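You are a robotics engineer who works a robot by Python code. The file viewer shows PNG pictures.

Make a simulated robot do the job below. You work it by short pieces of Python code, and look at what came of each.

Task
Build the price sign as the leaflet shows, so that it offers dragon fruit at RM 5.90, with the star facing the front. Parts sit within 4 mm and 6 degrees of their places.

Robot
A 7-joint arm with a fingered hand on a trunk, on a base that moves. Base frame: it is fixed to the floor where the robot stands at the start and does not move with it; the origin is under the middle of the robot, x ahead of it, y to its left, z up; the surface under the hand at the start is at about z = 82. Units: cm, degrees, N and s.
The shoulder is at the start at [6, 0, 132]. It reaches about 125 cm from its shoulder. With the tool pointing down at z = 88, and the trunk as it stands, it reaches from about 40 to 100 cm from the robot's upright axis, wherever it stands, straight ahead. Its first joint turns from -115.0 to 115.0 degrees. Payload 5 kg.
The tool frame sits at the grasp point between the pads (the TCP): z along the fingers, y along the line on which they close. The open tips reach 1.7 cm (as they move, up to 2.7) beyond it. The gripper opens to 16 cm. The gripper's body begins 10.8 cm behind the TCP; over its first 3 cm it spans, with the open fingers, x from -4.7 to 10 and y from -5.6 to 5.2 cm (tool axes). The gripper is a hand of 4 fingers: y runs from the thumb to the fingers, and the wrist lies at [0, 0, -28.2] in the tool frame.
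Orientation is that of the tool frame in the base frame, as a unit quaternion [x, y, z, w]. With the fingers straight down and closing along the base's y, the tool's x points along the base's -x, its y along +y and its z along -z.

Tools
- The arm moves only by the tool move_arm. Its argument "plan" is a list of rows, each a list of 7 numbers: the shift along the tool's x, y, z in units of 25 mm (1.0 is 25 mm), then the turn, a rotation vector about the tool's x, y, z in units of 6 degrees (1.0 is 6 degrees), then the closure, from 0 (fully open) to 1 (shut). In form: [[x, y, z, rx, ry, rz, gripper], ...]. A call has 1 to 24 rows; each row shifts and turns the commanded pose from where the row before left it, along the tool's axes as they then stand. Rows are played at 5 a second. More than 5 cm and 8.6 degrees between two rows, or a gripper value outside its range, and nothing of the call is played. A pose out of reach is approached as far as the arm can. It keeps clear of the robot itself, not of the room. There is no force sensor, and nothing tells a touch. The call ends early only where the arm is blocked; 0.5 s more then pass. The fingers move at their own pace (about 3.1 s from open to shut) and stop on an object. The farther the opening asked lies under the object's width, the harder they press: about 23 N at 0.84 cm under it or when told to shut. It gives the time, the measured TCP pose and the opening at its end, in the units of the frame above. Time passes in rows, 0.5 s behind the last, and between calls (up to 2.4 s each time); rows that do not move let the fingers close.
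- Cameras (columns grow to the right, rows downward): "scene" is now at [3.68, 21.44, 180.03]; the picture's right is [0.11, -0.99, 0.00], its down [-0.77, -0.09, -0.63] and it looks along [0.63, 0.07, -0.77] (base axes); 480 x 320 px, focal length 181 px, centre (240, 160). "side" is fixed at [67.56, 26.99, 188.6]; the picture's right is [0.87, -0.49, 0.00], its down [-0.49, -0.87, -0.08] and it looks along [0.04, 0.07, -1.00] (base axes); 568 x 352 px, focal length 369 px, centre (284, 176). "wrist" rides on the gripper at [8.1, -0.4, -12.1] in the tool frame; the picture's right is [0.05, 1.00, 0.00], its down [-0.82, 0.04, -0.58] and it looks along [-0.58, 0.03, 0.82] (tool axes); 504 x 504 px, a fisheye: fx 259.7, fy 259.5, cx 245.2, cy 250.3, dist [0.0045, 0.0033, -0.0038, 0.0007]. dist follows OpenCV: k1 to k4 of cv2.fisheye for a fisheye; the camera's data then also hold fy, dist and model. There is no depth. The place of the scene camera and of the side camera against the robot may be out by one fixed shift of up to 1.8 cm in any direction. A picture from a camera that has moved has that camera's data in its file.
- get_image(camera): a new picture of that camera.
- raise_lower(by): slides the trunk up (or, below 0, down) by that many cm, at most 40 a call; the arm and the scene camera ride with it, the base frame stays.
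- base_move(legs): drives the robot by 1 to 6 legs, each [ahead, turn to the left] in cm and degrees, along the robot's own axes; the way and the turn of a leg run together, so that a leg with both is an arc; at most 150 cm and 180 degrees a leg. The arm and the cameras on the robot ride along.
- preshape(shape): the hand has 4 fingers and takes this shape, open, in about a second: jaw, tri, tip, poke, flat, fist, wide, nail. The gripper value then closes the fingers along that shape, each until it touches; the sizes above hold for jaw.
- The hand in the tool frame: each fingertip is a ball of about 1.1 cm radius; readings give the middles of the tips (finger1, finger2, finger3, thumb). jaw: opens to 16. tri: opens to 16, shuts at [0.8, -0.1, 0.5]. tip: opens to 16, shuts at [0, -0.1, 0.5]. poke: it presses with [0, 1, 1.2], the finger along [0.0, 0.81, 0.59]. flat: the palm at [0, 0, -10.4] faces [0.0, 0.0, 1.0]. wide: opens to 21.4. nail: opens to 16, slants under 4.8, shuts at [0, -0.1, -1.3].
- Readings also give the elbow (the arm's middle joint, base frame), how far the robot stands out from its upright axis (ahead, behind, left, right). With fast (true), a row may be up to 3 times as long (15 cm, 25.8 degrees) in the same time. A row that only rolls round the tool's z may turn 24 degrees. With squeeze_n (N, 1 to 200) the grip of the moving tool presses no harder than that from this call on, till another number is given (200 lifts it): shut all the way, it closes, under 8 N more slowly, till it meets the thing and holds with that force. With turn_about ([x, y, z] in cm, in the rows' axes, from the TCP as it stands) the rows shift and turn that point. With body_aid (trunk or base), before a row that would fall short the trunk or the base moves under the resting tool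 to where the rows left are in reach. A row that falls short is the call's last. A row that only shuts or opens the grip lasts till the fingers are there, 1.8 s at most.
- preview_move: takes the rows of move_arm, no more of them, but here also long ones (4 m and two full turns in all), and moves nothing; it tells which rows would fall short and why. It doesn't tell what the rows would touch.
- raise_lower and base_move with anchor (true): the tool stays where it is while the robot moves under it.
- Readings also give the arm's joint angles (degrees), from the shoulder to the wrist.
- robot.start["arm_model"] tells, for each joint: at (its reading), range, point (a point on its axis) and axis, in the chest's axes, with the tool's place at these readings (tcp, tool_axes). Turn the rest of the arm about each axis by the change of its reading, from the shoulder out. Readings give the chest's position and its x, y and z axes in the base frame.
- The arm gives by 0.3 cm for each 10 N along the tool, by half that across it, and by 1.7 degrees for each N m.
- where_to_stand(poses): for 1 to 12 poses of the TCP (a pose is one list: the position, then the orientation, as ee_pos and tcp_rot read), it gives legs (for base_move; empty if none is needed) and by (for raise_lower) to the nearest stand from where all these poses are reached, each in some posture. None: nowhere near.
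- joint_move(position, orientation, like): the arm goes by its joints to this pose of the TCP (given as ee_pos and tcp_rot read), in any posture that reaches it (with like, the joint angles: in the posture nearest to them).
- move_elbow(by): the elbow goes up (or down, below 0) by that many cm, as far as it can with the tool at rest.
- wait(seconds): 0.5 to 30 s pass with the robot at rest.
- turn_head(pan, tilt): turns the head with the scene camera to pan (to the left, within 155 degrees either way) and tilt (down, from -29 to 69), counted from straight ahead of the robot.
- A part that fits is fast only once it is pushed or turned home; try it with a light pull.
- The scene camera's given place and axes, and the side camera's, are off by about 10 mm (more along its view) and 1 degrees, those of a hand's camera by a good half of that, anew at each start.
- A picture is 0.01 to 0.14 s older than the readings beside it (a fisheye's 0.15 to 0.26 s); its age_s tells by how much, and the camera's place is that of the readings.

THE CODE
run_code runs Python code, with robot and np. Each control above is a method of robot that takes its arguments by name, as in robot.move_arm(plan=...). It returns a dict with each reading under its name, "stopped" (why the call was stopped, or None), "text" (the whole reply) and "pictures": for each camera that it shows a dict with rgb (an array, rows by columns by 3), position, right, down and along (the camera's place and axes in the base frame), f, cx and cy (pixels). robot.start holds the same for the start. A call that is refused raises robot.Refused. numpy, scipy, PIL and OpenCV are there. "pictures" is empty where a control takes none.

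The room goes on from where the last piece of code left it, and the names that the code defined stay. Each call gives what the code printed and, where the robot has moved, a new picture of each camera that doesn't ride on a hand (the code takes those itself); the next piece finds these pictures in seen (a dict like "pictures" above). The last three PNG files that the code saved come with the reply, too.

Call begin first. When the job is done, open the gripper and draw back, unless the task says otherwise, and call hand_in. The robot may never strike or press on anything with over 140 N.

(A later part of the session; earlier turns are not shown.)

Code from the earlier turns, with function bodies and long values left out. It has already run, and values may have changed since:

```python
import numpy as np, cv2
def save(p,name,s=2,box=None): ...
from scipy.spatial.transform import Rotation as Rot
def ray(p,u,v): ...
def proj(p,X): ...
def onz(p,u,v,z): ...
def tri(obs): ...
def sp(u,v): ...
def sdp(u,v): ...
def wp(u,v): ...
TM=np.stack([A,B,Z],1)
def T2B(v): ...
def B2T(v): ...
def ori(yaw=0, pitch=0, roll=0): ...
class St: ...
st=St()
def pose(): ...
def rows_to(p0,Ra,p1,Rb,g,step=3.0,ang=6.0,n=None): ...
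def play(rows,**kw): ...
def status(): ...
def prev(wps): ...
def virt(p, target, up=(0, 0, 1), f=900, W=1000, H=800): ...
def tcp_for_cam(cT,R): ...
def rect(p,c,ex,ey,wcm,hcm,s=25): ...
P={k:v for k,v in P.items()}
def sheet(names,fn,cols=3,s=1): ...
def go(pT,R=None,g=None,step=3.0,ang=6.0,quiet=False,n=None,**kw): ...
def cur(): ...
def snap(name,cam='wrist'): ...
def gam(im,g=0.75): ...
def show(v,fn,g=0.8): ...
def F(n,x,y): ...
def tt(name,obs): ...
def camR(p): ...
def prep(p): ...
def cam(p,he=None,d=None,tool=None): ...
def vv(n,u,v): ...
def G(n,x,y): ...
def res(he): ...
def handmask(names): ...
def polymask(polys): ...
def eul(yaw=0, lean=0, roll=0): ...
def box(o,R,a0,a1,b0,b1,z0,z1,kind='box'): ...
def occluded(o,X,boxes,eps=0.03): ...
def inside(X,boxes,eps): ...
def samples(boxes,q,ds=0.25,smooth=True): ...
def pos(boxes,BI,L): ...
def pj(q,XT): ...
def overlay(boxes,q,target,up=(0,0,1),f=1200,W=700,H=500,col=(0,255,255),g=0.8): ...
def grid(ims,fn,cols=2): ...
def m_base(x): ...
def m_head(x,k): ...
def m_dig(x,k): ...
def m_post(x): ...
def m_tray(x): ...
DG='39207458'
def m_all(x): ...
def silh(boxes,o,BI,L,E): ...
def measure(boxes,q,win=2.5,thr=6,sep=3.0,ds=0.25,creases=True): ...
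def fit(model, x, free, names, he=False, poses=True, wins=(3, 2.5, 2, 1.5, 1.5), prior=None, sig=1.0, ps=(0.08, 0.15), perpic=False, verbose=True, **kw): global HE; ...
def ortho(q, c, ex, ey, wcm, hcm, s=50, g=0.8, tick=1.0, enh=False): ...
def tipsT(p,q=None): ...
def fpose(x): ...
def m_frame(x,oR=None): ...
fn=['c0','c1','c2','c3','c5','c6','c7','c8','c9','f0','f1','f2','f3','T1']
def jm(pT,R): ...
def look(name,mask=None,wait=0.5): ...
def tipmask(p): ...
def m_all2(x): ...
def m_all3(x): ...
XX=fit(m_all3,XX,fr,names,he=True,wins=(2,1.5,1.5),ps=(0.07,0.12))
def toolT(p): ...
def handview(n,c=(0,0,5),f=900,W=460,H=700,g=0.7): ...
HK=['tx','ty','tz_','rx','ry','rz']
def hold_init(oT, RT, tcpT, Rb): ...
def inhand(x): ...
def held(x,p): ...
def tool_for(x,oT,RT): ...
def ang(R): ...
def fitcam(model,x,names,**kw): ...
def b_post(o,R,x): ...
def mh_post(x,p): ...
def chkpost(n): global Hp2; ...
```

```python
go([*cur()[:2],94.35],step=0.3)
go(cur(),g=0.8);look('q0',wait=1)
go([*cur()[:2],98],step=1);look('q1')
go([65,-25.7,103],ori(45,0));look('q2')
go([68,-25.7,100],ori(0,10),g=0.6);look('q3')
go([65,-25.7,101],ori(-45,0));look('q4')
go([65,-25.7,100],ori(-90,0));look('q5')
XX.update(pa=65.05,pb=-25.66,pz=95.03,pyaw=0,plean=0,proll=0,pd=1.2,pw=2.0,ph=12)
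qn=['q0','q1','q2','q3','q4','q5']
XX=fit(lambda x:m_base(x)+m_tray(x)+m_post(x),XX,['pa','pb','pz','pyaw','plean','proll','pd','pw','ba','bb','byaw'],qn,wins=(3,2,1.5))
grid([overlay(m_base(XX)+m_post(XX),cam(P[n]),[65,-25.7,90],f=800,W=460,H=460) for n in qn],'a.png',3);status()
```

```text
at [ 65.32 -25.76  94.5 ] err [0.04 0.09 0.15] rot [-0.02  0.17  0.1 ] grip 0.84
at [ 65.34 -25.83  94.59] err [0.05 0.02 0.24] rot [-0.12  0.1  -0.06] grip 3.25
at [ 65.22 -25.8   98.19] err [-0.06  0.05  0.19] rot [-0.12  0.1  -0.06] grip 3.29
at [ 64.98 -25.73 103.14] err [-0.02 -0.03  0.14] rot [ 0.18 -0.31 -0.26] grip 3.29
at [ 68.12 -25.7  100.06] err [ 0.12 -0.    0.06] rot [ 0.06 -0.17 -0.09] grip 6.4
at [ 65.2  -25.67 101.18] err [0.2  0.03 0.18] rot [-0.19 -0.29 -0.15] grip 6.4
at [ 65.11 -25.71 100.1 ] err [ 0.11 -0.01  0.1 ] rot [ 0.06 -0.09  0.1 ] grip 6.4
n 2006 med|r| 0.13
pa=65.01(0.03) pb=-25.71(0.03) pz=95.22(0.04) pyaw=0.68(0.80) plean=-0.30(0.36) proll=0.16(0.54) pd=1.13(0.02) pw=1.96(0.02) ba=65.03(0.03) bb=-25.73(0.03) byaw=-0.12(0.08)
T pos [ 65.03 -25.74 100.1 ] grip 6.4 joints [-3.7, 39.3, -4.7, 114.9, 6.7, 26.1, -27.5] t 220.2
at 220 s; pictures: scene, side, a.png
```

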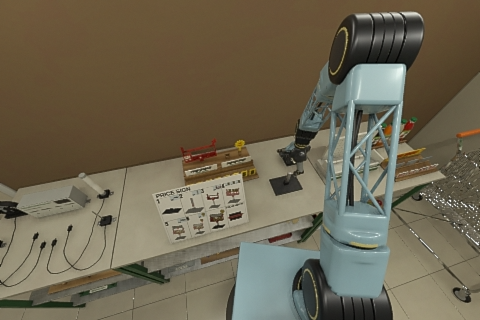

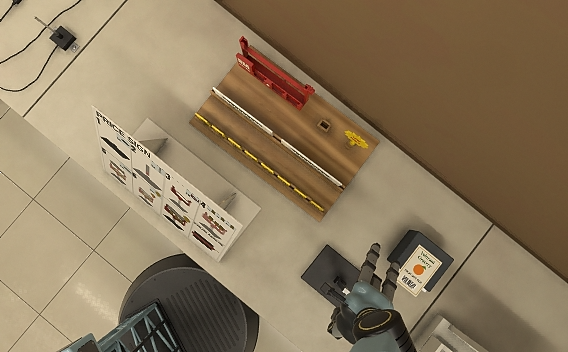

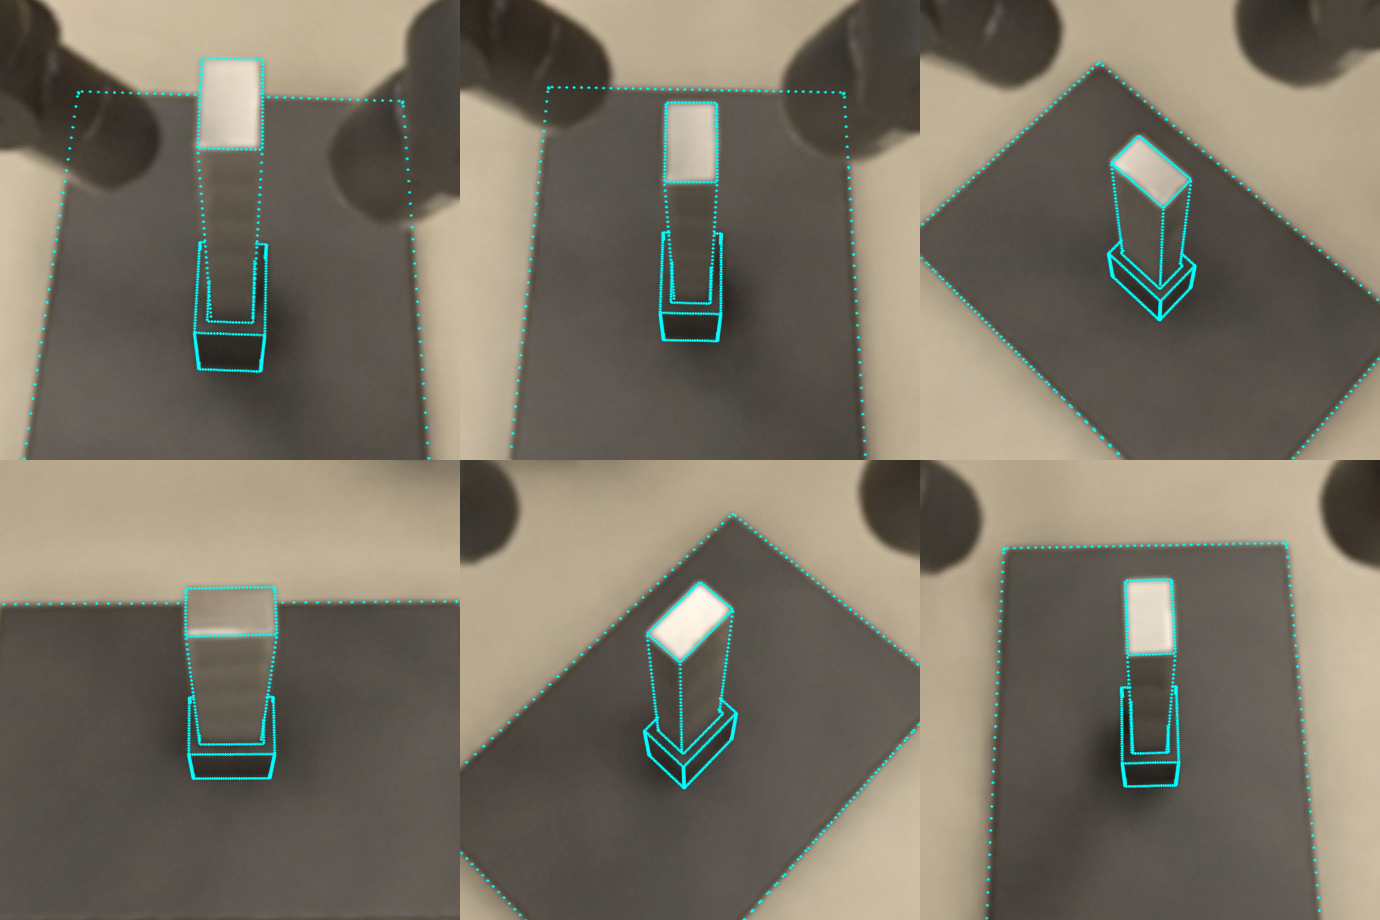

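```python
go([68,-22,114],ori(-90,0))
st.r=robot.preshape(shape='jaw');st.g=0
def tilt(R,deg): return R@Rot.from_euler('x',deg,degrees=True).as_matrix()
oF,RF=fpose(XX)
cbar=oF+RF@np.array([1.205,0,3.59]);print(cbar)
Rfr=tilt(TM@RF@TM.T@ori(-90,0),-3.5)
tf=cbar-B2T(Rfr@np.array([0,-0.03,0.48]));print(tf)
go([84,0,116],g=0.8);go([90,20,114],Rfr)
jm(tf+[-1,0,14],Rfr)
go(tf+[0,0,6],step=1.5);look('g0')
go(tf+[0,0,2.2],step=1);look('g1')
fitcam(m_all3,XX,['g0','g1'])
for n in('g0','g1'):
    t_,R_=toolT(P[n]);print(n,'true-cmd',t_-B2T(P[n]['cmd'][0]),B2T(np.degrees(Rot.from_matrix(R_@P[n]['cmd'][1].T).as_rotvec())),tipsT(P[n]))
grid([overlay(m_frame(XX),cam(P[n]),[96,23,94],up=(0,-1,0),f=500,W=600,H=900) for n in('g0','g1')],'a.png');status()
```

```text
at [ 68.17 -21.81 114.14] err [0.17 0.19 0.14] rot [-0.09 -0.06  0.1 ] grip 6.4
[96.94 23.09 96.25]
[96.93 23.1  96.73]
at [ 84.2    0.1  116.22] err [0.2  0.1  0.22] rot [-0.16  0.03  0.1 ] grip 3.76
at [ 89.97  20.27 114.  ] err [-0.03  0.27  0.  ] rot [-0.03 -0.01 -0.04] grip 3.28
jm [ 95.93  22.97 110.73] err [-0.   -0.13 -0.  ] rot [ 0.13 -0.04 -0.03] None
at [ 97.03  23.02 102.65] err [ 0.09 -0.08 -0.08] rot [ 0.13 -0.04 -0.03] grip 3.28
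at [97.04 23.05 98.92] err [ 0.1  -0.05 -0.01] rot [ 0.13 -0.04 -0.03] grip 3.28
g0 d [ 0.03 -0.   -0.05] [ 0.16 -0.05  0.01]
g1 d [ 0.1  -0.   -0.13] [ 0.1  -0.06 -0.07]
g0 true-cmd [ 0.11 -0.15 -0.13] [ 0.3  -0.1   0.02] [[ 99.66  26.   102.11]
 [ 99.77  23.11 102.2 ]
 [ 99.81  20.03 102.25]
 [ 94.21  22.92 101.97]]
g1 true-cmd [ 0.06 -0.09 -0.03] [ 0.31 -0.12  0.  ] [[99.61 26.06 98.41]
 [99.72 23.17 98.5 ]
 [99.76 20.09 98.55]
 [94.16 22.98 98.27]]
T pos [97.04 23.05 98.92] grip 3.28 joints [-40.9, 67.0, -3.4, 54.4, 1.5, 55.2, 15.5] t 232.5
at 232 s; pictures: scene, side, a.png
```

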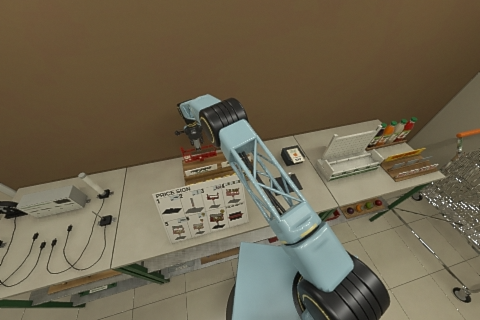

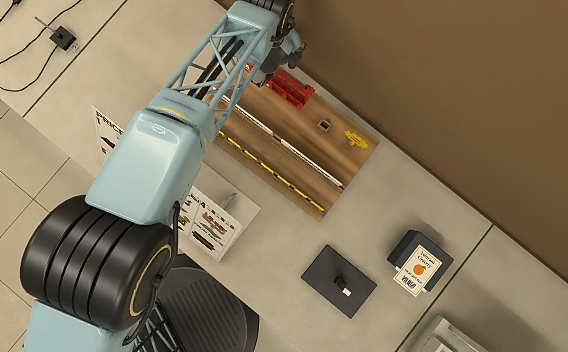

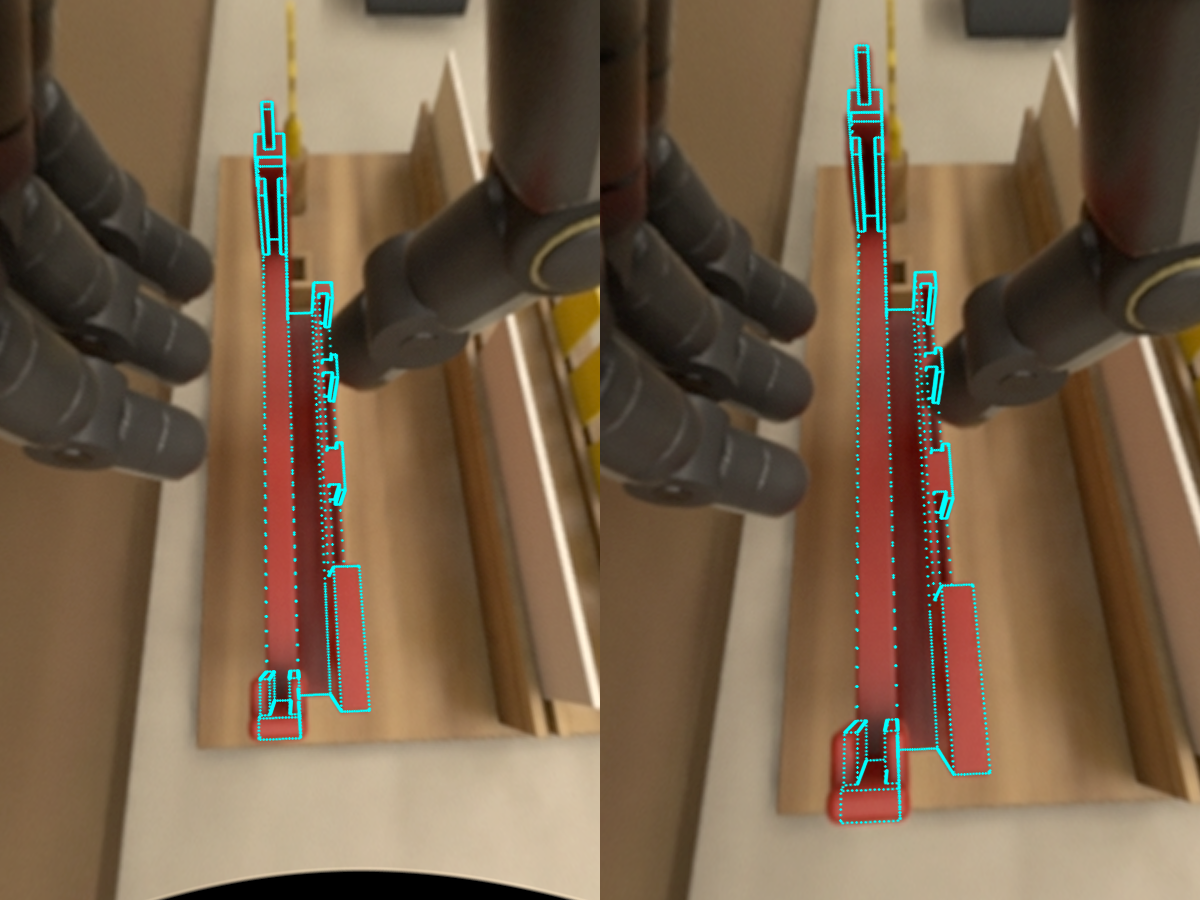

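```python
oF,RF=fpose(XX)
def fo(n,c,wcm,hcm,s,tick=1,g=0.8,oR=None,enh=False):
    o,R=fpose(XX) if oR is None else oR
    return ortho(cam(P[n]),o+R@np.array(c),-R[:,1],-R[:,0],wcm,hcm,s,g=g,tick=tick,enh=enh)
grid([fo('g1',[1.2,9.5,7.2],4,4,110,0.5),fo('g0',[1.2,9.5,7.2],4,4,110,0.5),fo('f2',[1.2,-10,7.2],4,4,110,0.5)],'a.png',3)
grid([fo(n,[-1,-2,0],18,3,78) for n in('g1','g0','f2','f1')],'b.png',1)
print(P['g1']['rd']['fingertips'])
```

```text
[[2.97, 2.68, 0.63], [0.08, 2.7, 0.58], [-3.0, 2.64, 0.57], [0.07, -2.87, 0.44]]
at 232 s; pictures: a.png, b.png
```

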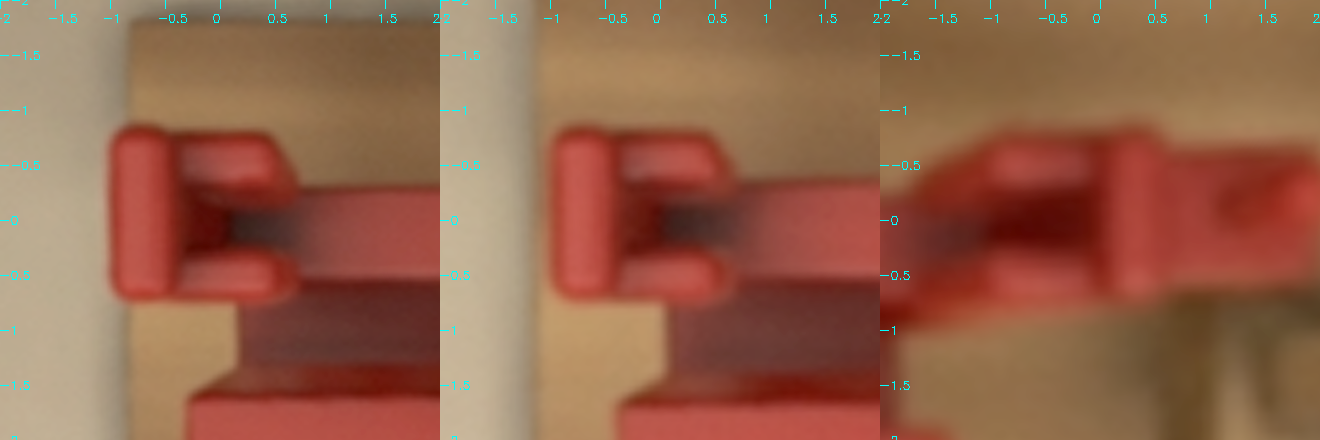

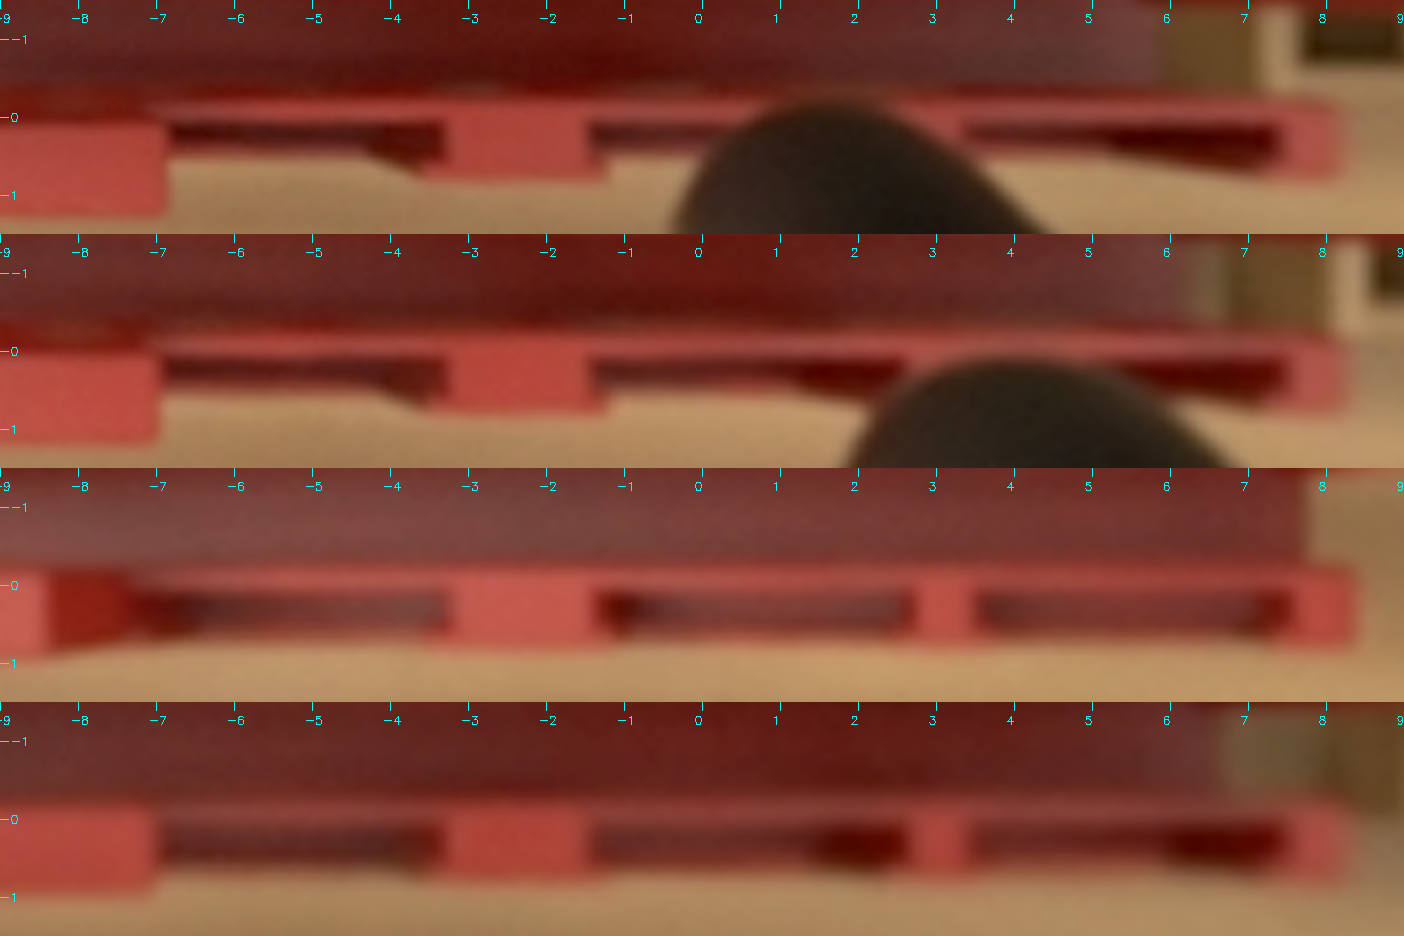

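```python
def m_frame(x,oR=None):
    o,R=fpose(x) if oR is None else oR;g=lambda *a,**k:box(o,R,*a,**k);W=x['W'];f0,f1,f2,f3=x['f0'],x['f1'],x['f2'],x['f3'];zf=x['zf'];c0,c1=x['c0'],x['c1'];sw=x['slw']/2;lp=x['lip']
    bx=[g(f0,c1,-W,W,x['zb'],zf),g(f2,f3,-W,x['rm'],zf,0),g(f0,f3,x['rm'],W,zf,x['zrm']),
        g(f0,f2,x['s2']+sw,x['s1']-sw,zf,0),g(f0,f2,x['s3']+sw,x['s2']-sw,zf,0),g(f0,f2,-W,x['s3']-sw,zf,0)]
    for s in(x['s1'],x['s2'],x['s3']):
        bx+=[g(f0,f1,s-sw,s-sw+lp,zf,0),g(f0,f1,s+sw-lp,(x['rm'] if s==x['s1'] else s+sw),zf,0)]
    bx+=[g(c0,c1,-x['wi'],x['wi'],x['zc0'],x['zc1'])]
    g0,g1=x['g0'],x['g1']
    for s in(-1,1):
        bx+=[g(c0,c1,s*x['wi'],s*W,zf,x['zc0']),g(g0,g1,s*x['wi'],s*W,x['zc0'],x['zt']),g(g0,g0+x['gt'],s*x['wg'],s*x['wi'],x['zc1'],x['zg']),g(g1-x['gt'],g1,s*x['wg'],s*x['wi'],x['zc1'],x['zg'])]
    bx+=[g(x['k0'],x['k1'],-x['kw'],-W,x['kz0'],x['kz1']),g(x['na']-.2,x['na']+.2,x['nb']-.2,x['nb']+.2,x['kz1'],x['nz'])]
    bx+=[g(x['ska']-x['skd']/2,x['ska']+x['skd']/2,-x['skw']/2,x['skw']/2,x['skz'],x['zb'])]
    return bx
XX.update(g0=0.5,g1=1.98,gt=0.44,f1=-1.57,f2=-1.05,s1=3.32,s2=-2.65,s3=-7.55,rm=5.40,slw=4.15)
ff=['W','f0','f3','zb','c0','c1','zc0','zc1','zrm','zt','zg','g0','g1','wi','wg','k0','k1','kw','kz0','kz1','na','nb','nz','fb','fyaw','flean','froll']
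XX=fit(m_frame,XX,ff,[n for n in fn if n!='T1']+['g0','g1','p0','p1'],poses=False,wins=(2,1.5),prior={k:0.2 for k in ff[:-3]},thr=5)
oF,RF=fpose(XX);cbar=oF+RF@np.array([(XX['c0']+XX['c1'])/2,0,(XX['zc0']+XX['zc1'])/2]);print(cbar)
tf=cbar-B2T(Rfr@np.array([0,-0.03,0.48]))+[-0.07,0.11,0.05]
go(tf,step=0.7);go(cur(),g=0.89,squeeze_n=18);look('g2');print(tipsT(P['g2']))
go(cur(),g=1.0,squeeze_n=18);look('g3',wait=1.5);print(st.r['grip_width'],st.r['fingertips'],B2T(pose()[0])-cur());print(tipsT(P['g3']))
go(tf+[0,0,1.0],step=0.25);look('g4');print(st.r['grip_width'],st.r['fingertips'])
grid([handview(n,(2,0,3),f=550,W=460,H=900) for n in('g2','g3','g4')],'a.png',3)
```

```text
n 5008 med|r| 0.28
W=10.41(0.01) f0=-1.82(0.01) f3=-0.82(0.01) zb=-3.68(0.03) c0=0.66(0.01) c1=1.75(0.01) zc0=3.40(0.03) zc1=3.76(0.03) zrm=3.06(0.03) zt=7.70(0.03) zg=7.15(0.03) g0=0.49(0.02) g1=1.96(0.02) wi=9.90(0.02) wg=9.06(0.02) k0=0.64(0.04) k1=1.80(0.03) kw=11.70(0.03) kz0=6.33(0.06) kz1=7.81(0.03) na=1.24(0.03) nb=-11.03(0.03) nz=9.38(0.04) fb=22.98(0.01) fyaw=1.84(0.03) flean=-0.15(0.11) froll=-1.03(0.08)
[96.94 23.09 96.24]
at [96.87 23.32 96.78] err [-0.    0.11  0.01] rot [ 0.13 -0.04 -0.03] grip 3.28
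at [96.88 23.32 96.78] err [0.01 0.11 0.01] rot [ 0.13 -0.04 -0.03] grip 1.76
[[98.84 26.17 96.21]
 [98.85 23.2  96.29]
 [98.96 20.15 96.41]
 [94.87 23.05 96.29]]
at [96.82 23.17 96.79] err [-0.05 -0.04  0.02] rot [ 0.13 -0.04 -0.03] grip 0.55
0.55 [[3.02, 1.3, 0.52], [-0.02, 1.32, 0.74], [-2.86, 1.26, 0.59], [-0.08, -1.64, 0.46]] [ 0.   -0.01  0.01]
[[98.1  26.16 96.4 ]
 [98.24 23.12 96.23]
 [98.26 20.29 96.42]
 [95.27 22.97 96.31]]
at [97.09 23.14 97.82] err [ 0.21 -0.07  0.05] rot [ 0.13 -0.04 -0.03] grip 0.55
0.55 [[3.02, 1.3, 0.52], [-0.02, 1.32, 0.74], [-2.86, 1.26, 0.59], [-0.08, -1.64, 0.46]]
at 241 s; pictures: scene, side, a.png
```

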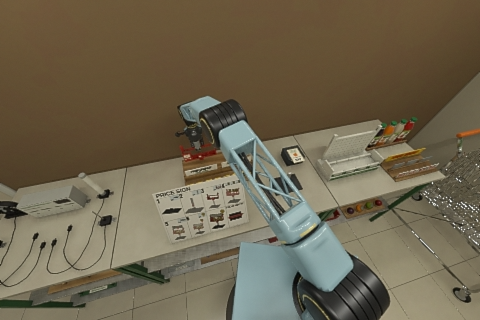

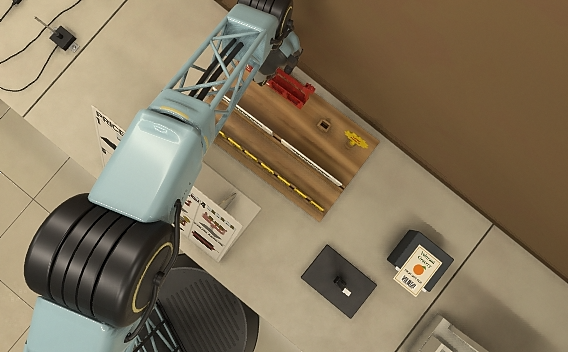

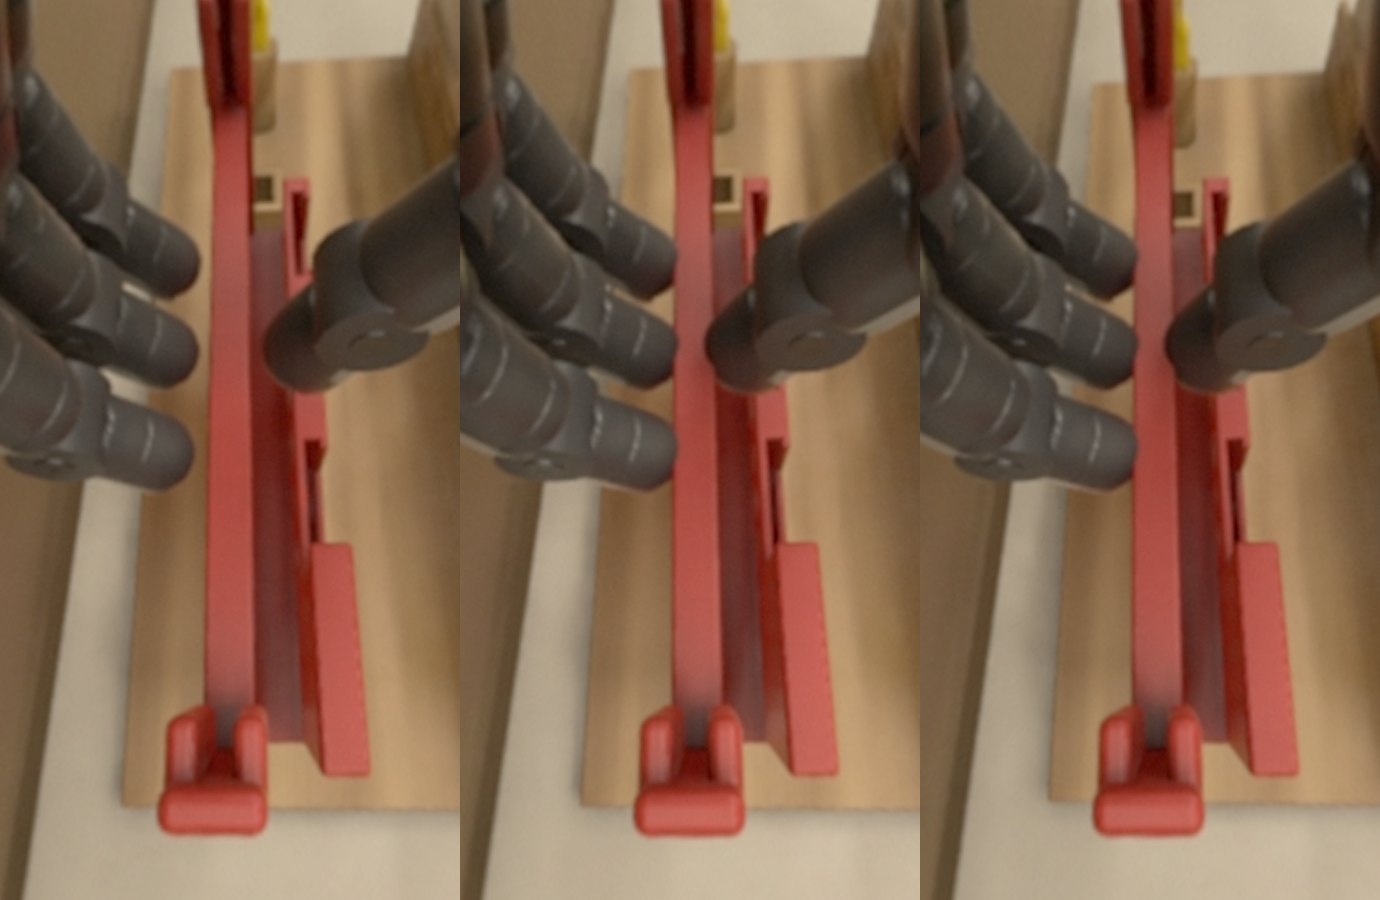

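```python
go(tf+[0,0,4.2],step=0.3);look('g5');print(st.r['grip_width'],st.r['fingertips'])
go(tf+[0,0,7],step=0.6);look('g6');print(st.r['grip_width'],st.r['fingertips'])
Hf=hold_init(oF,RF,tf-[-0.07,0.11,0.05],Rfr)
def mh_frame(x,p): return m_frame(XX,held(x,p))
for n in['g2','g3','g4','g5','g6']:
    Hf1=fit(mh_frame,Hf,HK,[n],poses=False,perpic=True,wins=(6,4,3,2,1.5),thr=5)
    o,R=held(Hf1,P[n]);print(n,o,ang(R))
grid([overlay(mh_frame(Hf1,P['g6']),cam(P['g6']),o+[0,1,0],up=(0,-1,0),f=500,W=600,H=1000)],'a.png',1)
```

```text
at [ 96.89  23.11 100.95] err [ 0.02 -0.1  -0.02] rot [ 0.13 -0.04 -0.03] grip 0.55
0.55 [[3.02, 1.3, 0.52], [-0.02, 1.32, 0.74], [-2.86, 1.26, 0.59], [-0.08, -1.64, 0.46]]
at [ 96.89  23.11 103.99] err [ 0.02 -0.1   0.22] rot [ 0.13 -0.04 -0.03] grip 0.55
0.55 [[3.02, 1.3, 0.52], [-0.02, 1.32, 0.74], [-2.86, 1.26, 0.59], [-0.08, -1.64, 0.46]]
n 345 med|r| 0.28
tx=-0.06(0.01) ty=-1.37(0.01) tz_=3.96(0.03) rx=0.06(0.15) ry=-0.06(0.17) rz=0.09(0.04)
g2 [95.82 22.95 92.78] [ 1.84 -0.19 -0.89]
n 354 med|r| 0.3
tx=-0.07(0.01) ty=-1.42(0.01) tz_=3.90(0.03) rx=-0.80(0.15) ry=-0.05(0.17) rz=-0.32(0.05)
g3 [95.72 22.94 92.89] [ 2.26 -1.08 -0.89]
n 377 med|r| 0.32
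tx=-0.05(0.01) ty=-1.42(0.01) tz_=3.90(0.03) rx=-0.79(0.14) ry=0.12(0.16) rz=-0.30(0.05)
g4 [95.75 22.97 93.98] [ 2.18 -1.09 -0.68]
n 381 med|r| 0.32
tx=-0.08(0.02) ty=-1.42(0.01) tz_=3.92(0.03) rx=-0.94(0.14) ry=-0.20(0.18) rz=-0.36(0.05)
g5 [95.86 22.85 96.94] [ 2.34 -1.26 -1.04]
n 388 med|r| 0.32
tx=-0.08(0.02) ty=-1.42(0.01) tz_=3.91(0.03) rx=-0.89(0.15) ry=-0.17(0.18) rz=-0.36(0.05)
g6 [95.67 22.97 99.83] [ 2.37 -1.15 -1.11]
at 246 s; pictures: scene, side, a.png
```

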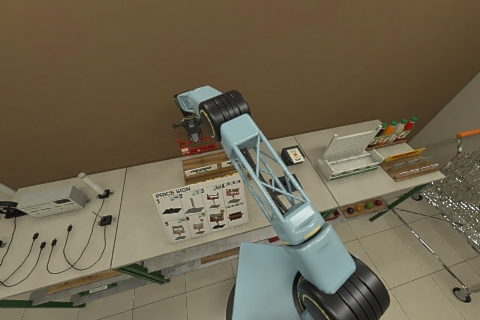

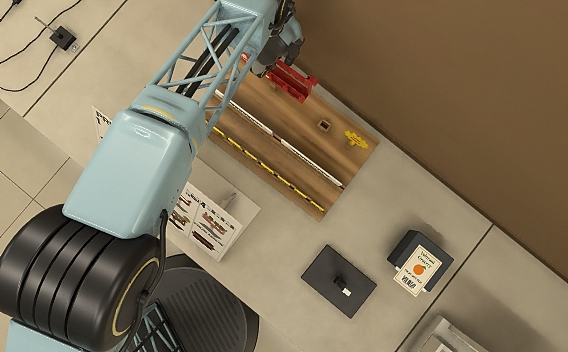

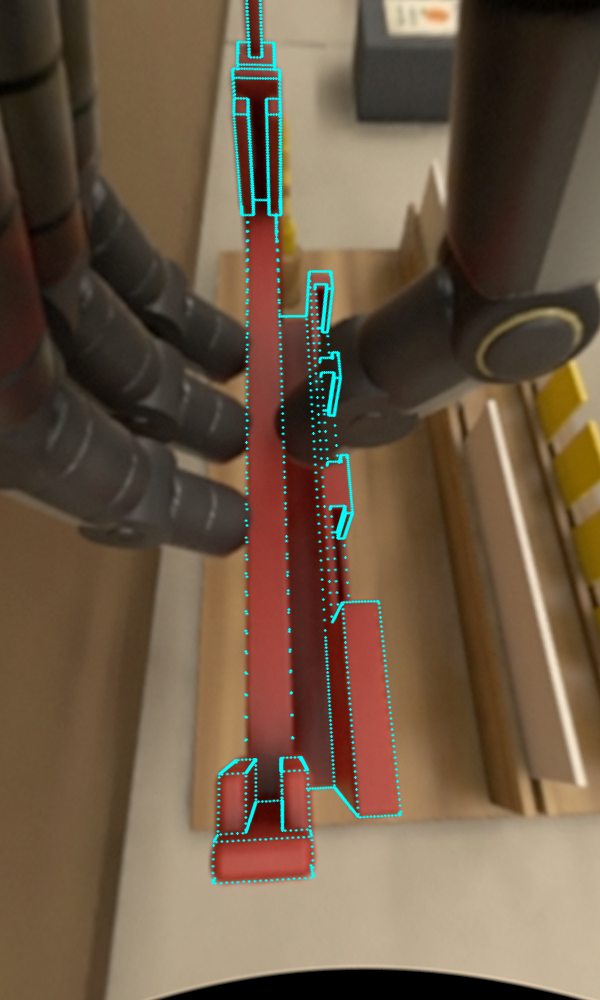

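```python
go(tf+[-5.5,0,11],step=1.0);look('g7')
go(tf+[-5.5,-8,13],step=1.5);look('g8')
grid([ortho(cam(P[n]),[95.75,23,89],-RF[:,1],-RF[:,0],6,5,110,tick=0.5) for n in('g7','g8')],'a.png')
```

```text
at [ 91.44  23.17 107.79] err [ 0.07 -0.04  0.02] rot [ 0.19 -0.13  0.13] grip 0.49
at [ 91.3   15.24 109.84] err [-0.07  0.03  0.07] rot [ 0.13 -0.04  0.06] grip 0.49
at 250 s; pictures: scene, side, a.png
```

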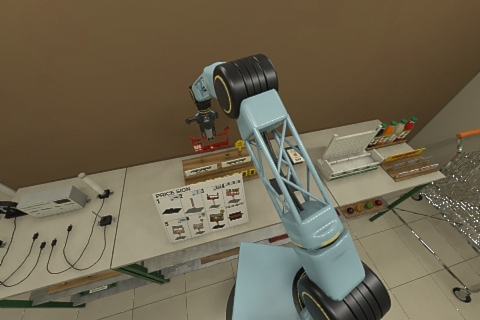

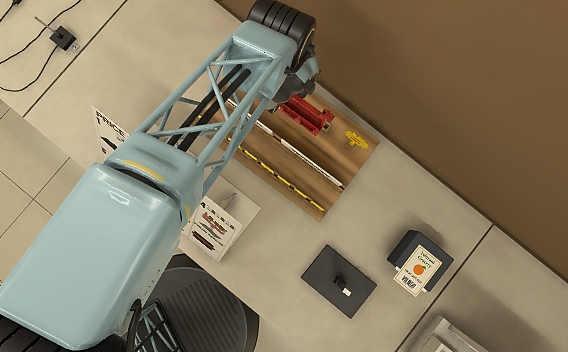

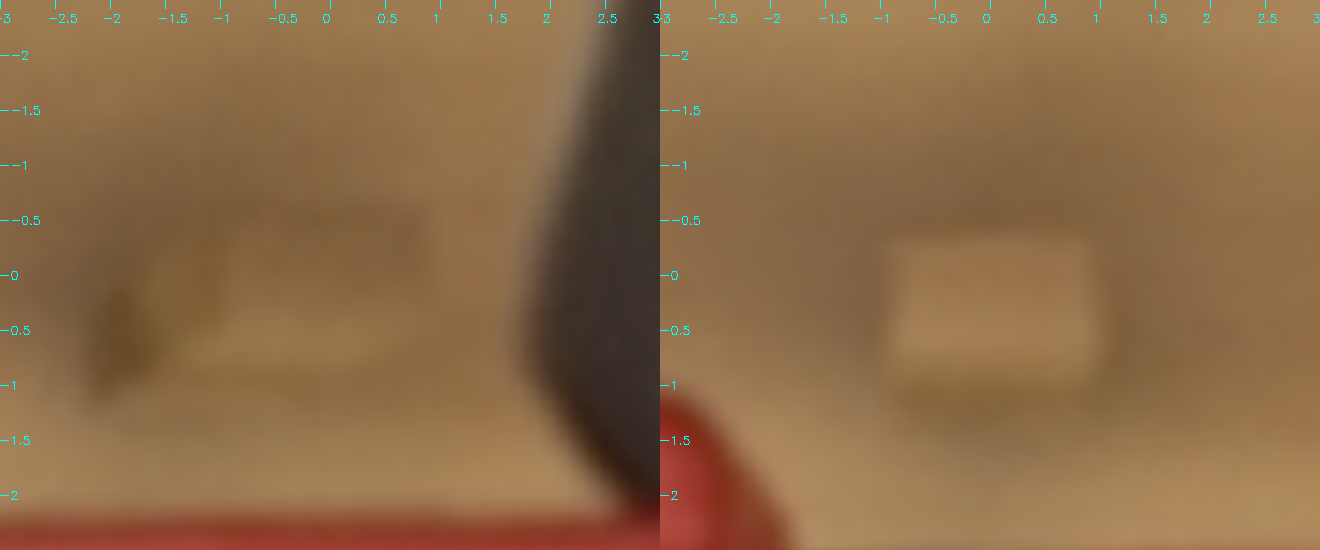

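```python
def occ(bx): return [(*b[:3],'occ') for b in bx]
def m_static(x): return m_base(x)+m_tray(x)+m_head(x,'DF')+m_head(x,'PG')+sum([m_dig(x,'d'+k) for k in DG],[])+m_post(x)
for n in('g7','g8'): fitcam(lambda x:m_static(x)+occ(mh_frame(Hf1,P[n])),XX,[n])
grid([ortho(cam(P[n]),[95.75,23,89],-RF[:,1],-RF[:,0],6,5,110,tick=0.5,enh=True) for n in('g7','g8')],'b.png')
RFt=eul(XX['byaw']);PT=np.array([65.02,-25.70,95.22])
SK=np.array([-0.03,0,-6.72])
def frame_target(H,zbot): return tool_for(H,np.array([PT[0],PT[1],zbot])-RFt@SK,RFt)
tp,Rt=frame_target(Hf1,99);print(tp)
go([88,0,114],step=1.5);go([74,-22,114],step=2);go(tp+[0,0,4],Rt,step=1.5);go(tp,step=1)
def chkframe(n):
    global Hf1
    look(n)
    Hf1=fit(mh_frame,Hf1,HK,[n],poses=False,perpic=True,wins=(3,2,1.5),thr=5)
    fitcam(lambda x:m_static(x)+occ(mh_frame(Hf1,P[n])),XX,[n])
    o,R=held(Hf1,P[n]);print('frame',o,ang(R),'socket mouth',o+R@SK,'minus post top',o+R@SK-PT)
    t_,R_=toolT(P[n]);print('true-cmd',t_-cur(),st.r['grip_width'],st.r['fingertips'])
    grid([overlay(mh_frame(Hf1,P[n])+m_static(XX),cam(P[n]),o+[0,2,0],up=(0,-1,0),f=600,W=600,H=900)],'a.png',1)
chkframe('g9')
```

```text
g7 d [-0.06 -0.02  0.01] [0.   0.03 0.05]
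g8 d [ 0.03  0.03 -0.01] [ 0.03 -0.02 -0.01]
[ 66.28 -25.64 109.69]
at [ 87.94  -0.18 114.23] err [-0.06 -0.18  0.23] rot [-0.12 -0.07  0.12] grip 0.49
at [ 74.03 -21.97 114.06] err [0.03 0.03 0.06] rot [-0.22 -0.14  0.12] grip 0.49
at [ 66.26 -25.71 113.74] err [-0.03 -0.07  0.05] rot [0.05 0.18 0.25] grip 0.49
at [ 66.28 -25.69 109.68] err [-0.01 -0.04 -0.01] rot [0.09 0.35 0.16] grip 0.49
n 359 med|r| 0.3
tx=-0.10(0.02) ty=-1.38(0.01) tz_=4.00(0.03) rx=-1.82(0.13) ry=-0.55(0.19) rz=-0.48(0.05)
g9 d [-0.02  0.04 -0.01] [0.04 0.   0.03]
frame [ 65.02 -25.87 105.71] [ 0.24 -0.65 -0.35] socket mouth [ 65.07 -25.91  99.  ] minus post top [ 0.05 -0.21  3.78]
true-cmd [-0.06 -0.15  0.08] 0.49 [[3.02, 1.3, 0.52], [-0.02, 1.32, 0.74], [-2.86, 1.26, 0.59], [-0.08, -1.64, 0.46]]
at 260 s; pictures: scene, side, b.png, a.png
```

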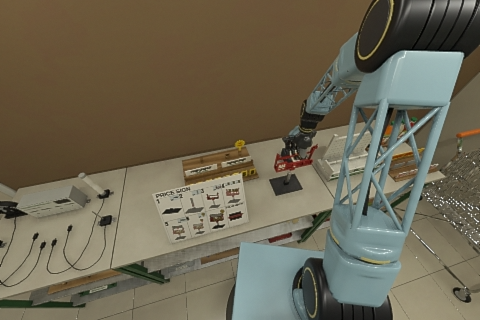

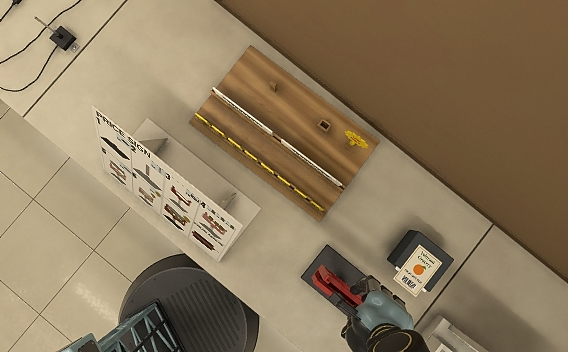

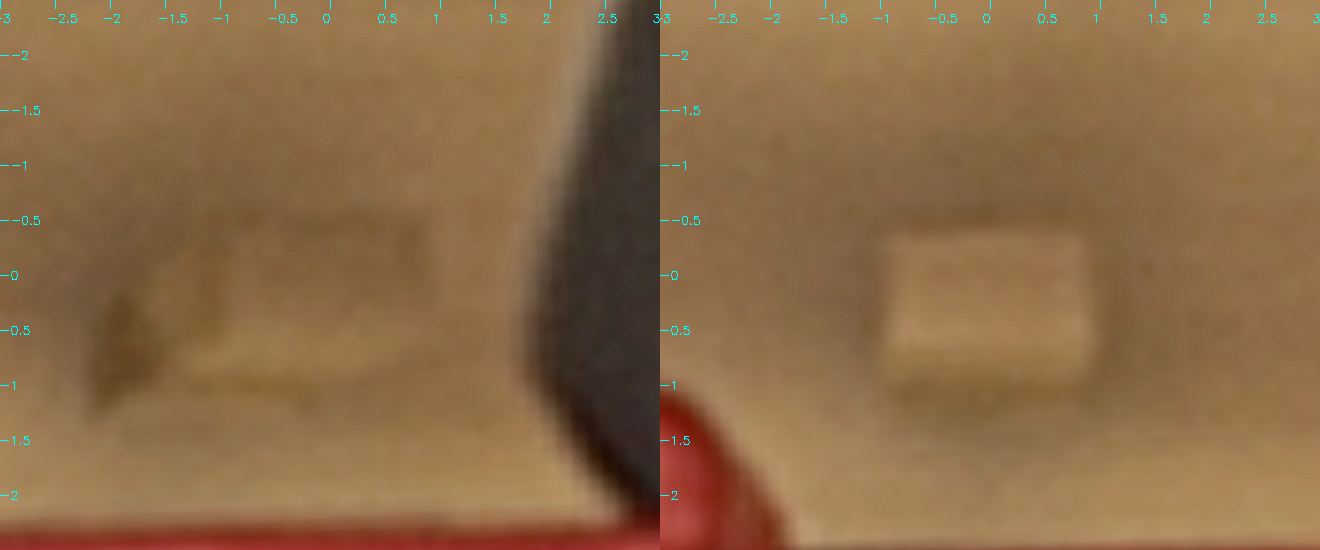

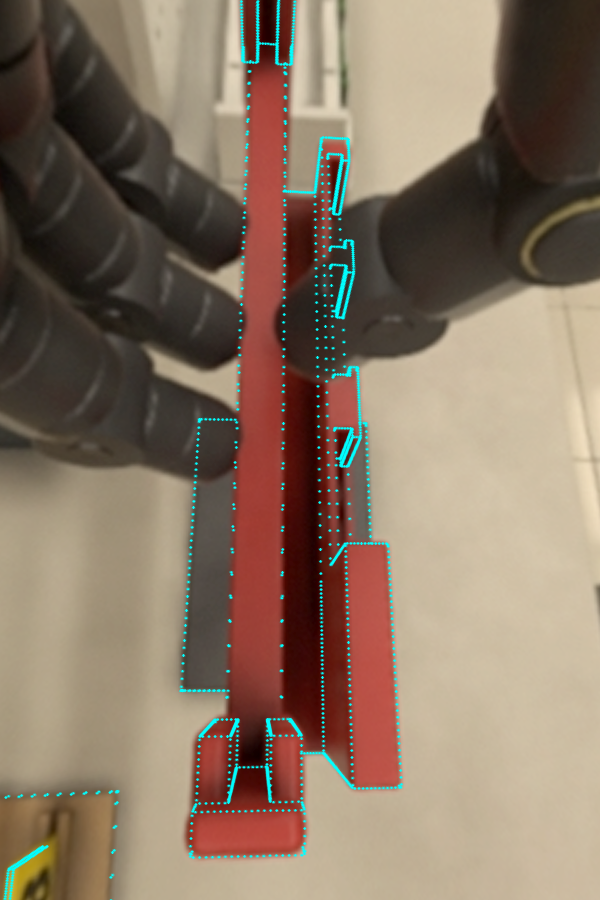

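```python
tp,Rt=frame_target(Hf1,95.55)
corr=np.array([0.04,0.13,-0.06])
go(tp+corr,Rt,step=0.9,ang=1)
chkframe('g10')
```

```text
at [ 66.47 -25.57 106.26] err [ 0.13 -0.05  0.01] rot [-0.08 -0.29 -0.31] grip 0.47
n 371 med|r| 0.31
tx=-0.07(0.01) ty=-1.38(0.01) tz_=3.98(0.03) rx=-1.69(0.12) ry=0.28(0.18) rz=-1.18(0.05)
g10 d [ 0.05 -0.01  0.05] [ 0.   -0.06  0.02]
frame [ 65.09 -25.73 102.13] [ 0.38 -0.15  0.58] socket mouth [ 65.08 -25.66  95.41] minus post top [0.06 0.04 0.19]
true-cmd [-0.01 -0.17 -0.1 ] 0.47 [[2.96, 1.16, 0.53], [-0.02, 1.32, 0.74], [-3.01, 1.4, 0.64], [-0.08, -1.64, 0.46]]
at 261 s; pictures: scene, side, a.png
```

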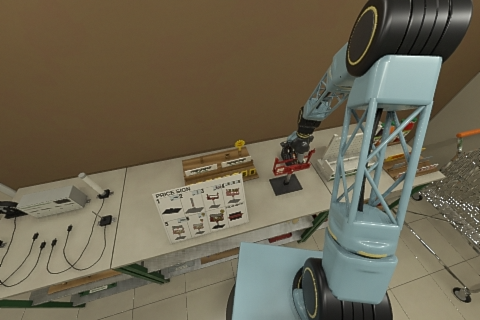

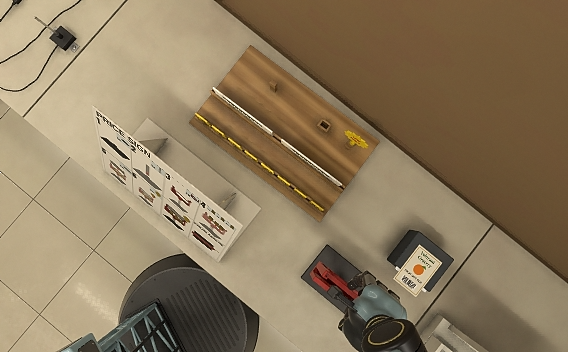

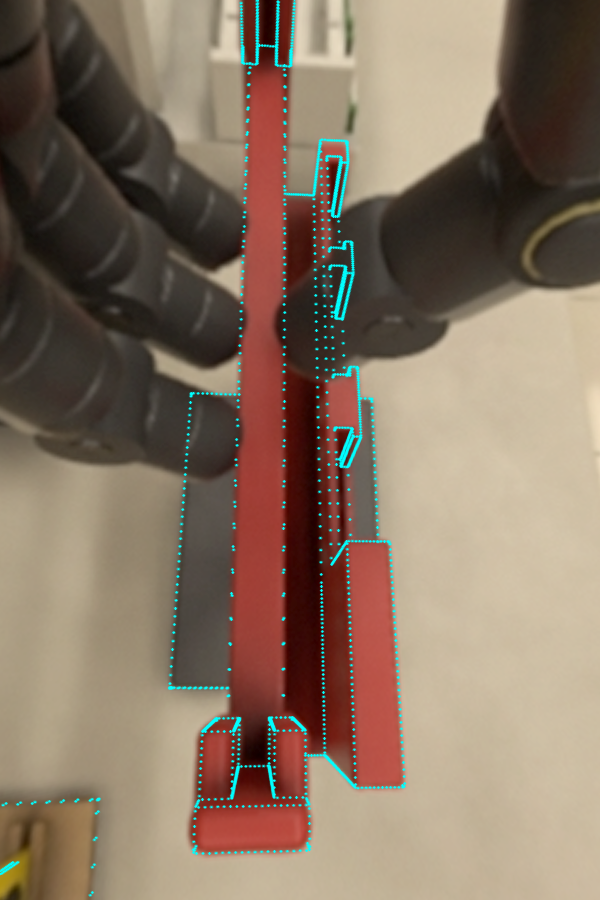

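```python
go(cur()+[-0.04,-0.03,-0.5],step=0.15);chkframe('g11')
```

```text
at [ 66.4  -25.61 105.88] err [ 0.1  -0.06  0.13] rot [-0.08 -0.29 -0.31] grip 0.46
n 380 med|r| 0.33
tx=-0.10(0.02) ty=-1.39(0.01) tz_=4.01(0.03) rx=-1.66(0.12) ry=-0.21(0.19) rz=-1.20(0.05)
g11 d [-0.04  0.04 -0.  ] [0.04 0.02 0.02]
frame [ 65.06 -25.82 101.78] [ 0.44 -0.17  0.02] socket mouth [ 65.05 -25.81  95.06] minus post top [ 0.03 -0.11 -0.16]
true-cmd [ 0.   -0.2   0.08] 0.44 [[2.96, 1.16, 0.53], [-0.02, 1.32, 0.74], [-3.01, 1.4, 0.64], [-0.08, -1.64, 0.46]]
at 263 s; pictures: scene, side, a.png
```

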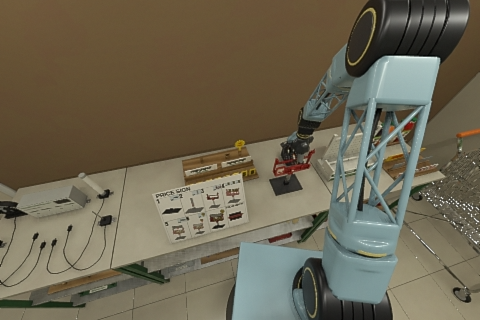

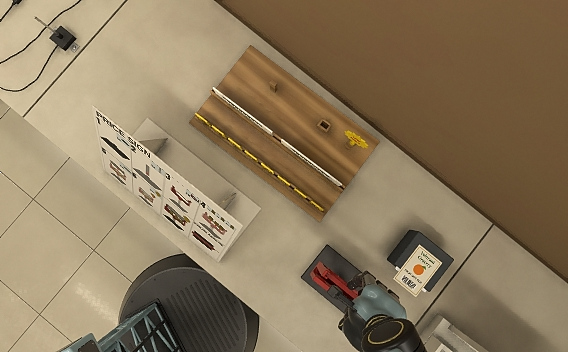

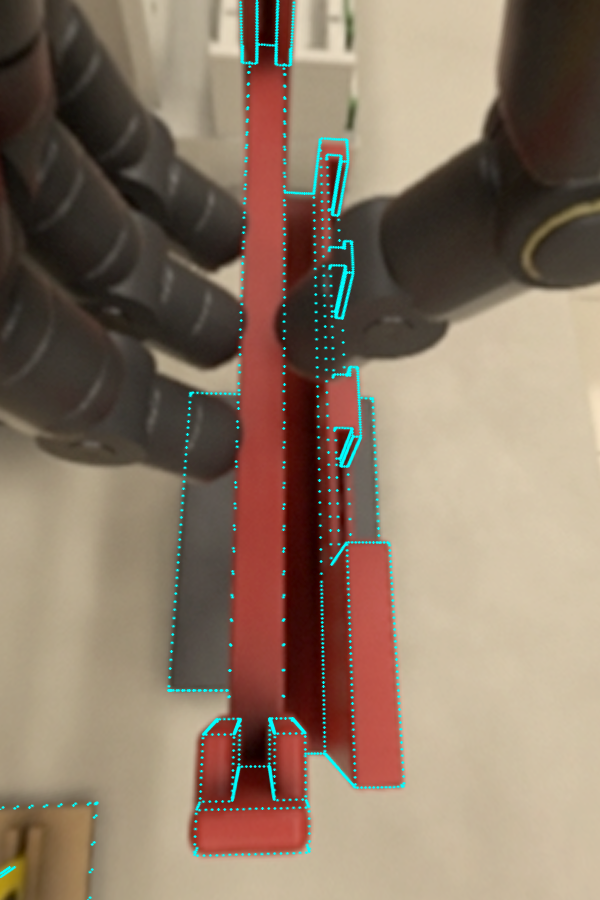

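```python
def descend(dz,stepcall=0.3,lim=0.33,base=0.0,xy=(0,0)):
    z0=cur()[2];k=0
    while cur()[2]>z0-dz+1e-6:
        go(cur()+[xy[0]*(k==0),xy[1]*(k==0),-min(stepcall,cur()[2]-(z0-dz))],n=2,quiet=True);k+=1
        e=B2T(pose()[0])-cur();print('z',round(cur()[2],2),'err',e,st.r['grip_width'],st.r['fingertips'][1],st.r['fingertips'][3])
        if e[2]-base>lim: print('load');return False
    return True
descend(1.5,xy=(0,0.06));chkframe('g12')
```

```text
z 105.45 err [0.15 0.05 0.13] 0.44 [-0.02, 1.32, 0.74] [-0.08, -1.64, 0.46]
z 105.15 err [ 0.05 -0.02  0.05] 0.44 [-0.02, 1.32, 0.74] [-0.08, -1.64, 0.46]
z 104.85 err [ 0.03 -0.15  0.07] 0.44 [-0.02, 1.32, 0.74] [-0.08, -1.64, 0.46]
z 104.55 err [-0.05  0.09  0.1 ] 0.44 [-0.02, 1.32, 0.74] [-0.08, -1.64, 0.46]
z 104.25 err [ 0.15 -0.13  0.11] 0.44 [-0.02, 1.32, 0.74] [-0.08, -1.64, 0.46]
n 368 med|r| 0.35
tx=-0.10(0.02) ty=-1.38(0.01) tz_=4.00(0.03) rx=-1.78(0.13) ry=-0.34(0.20) rz=-1.10(0.06)
g12 d [ 0.02 -0.06 -0.01] [-0.06 -0.03  0.02]
frame [ 65.04 -25.76 100.28] [ 0.3  -0.22 -0.09] socket mouth [ 65.03 -25.77  93.56] minus post top [ 0.01 -0.07 -1.66]
true-cmd [-0.02 -0.2   0.08] 0.47 [[2.96, 1.16, 0.53], [-0.02, 1.32, 0.74], [-2.95, 1.35, 0.61], [-0.08, -1.64, 0.46]]
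at 267 s; pictures: scene, side, a.png
```

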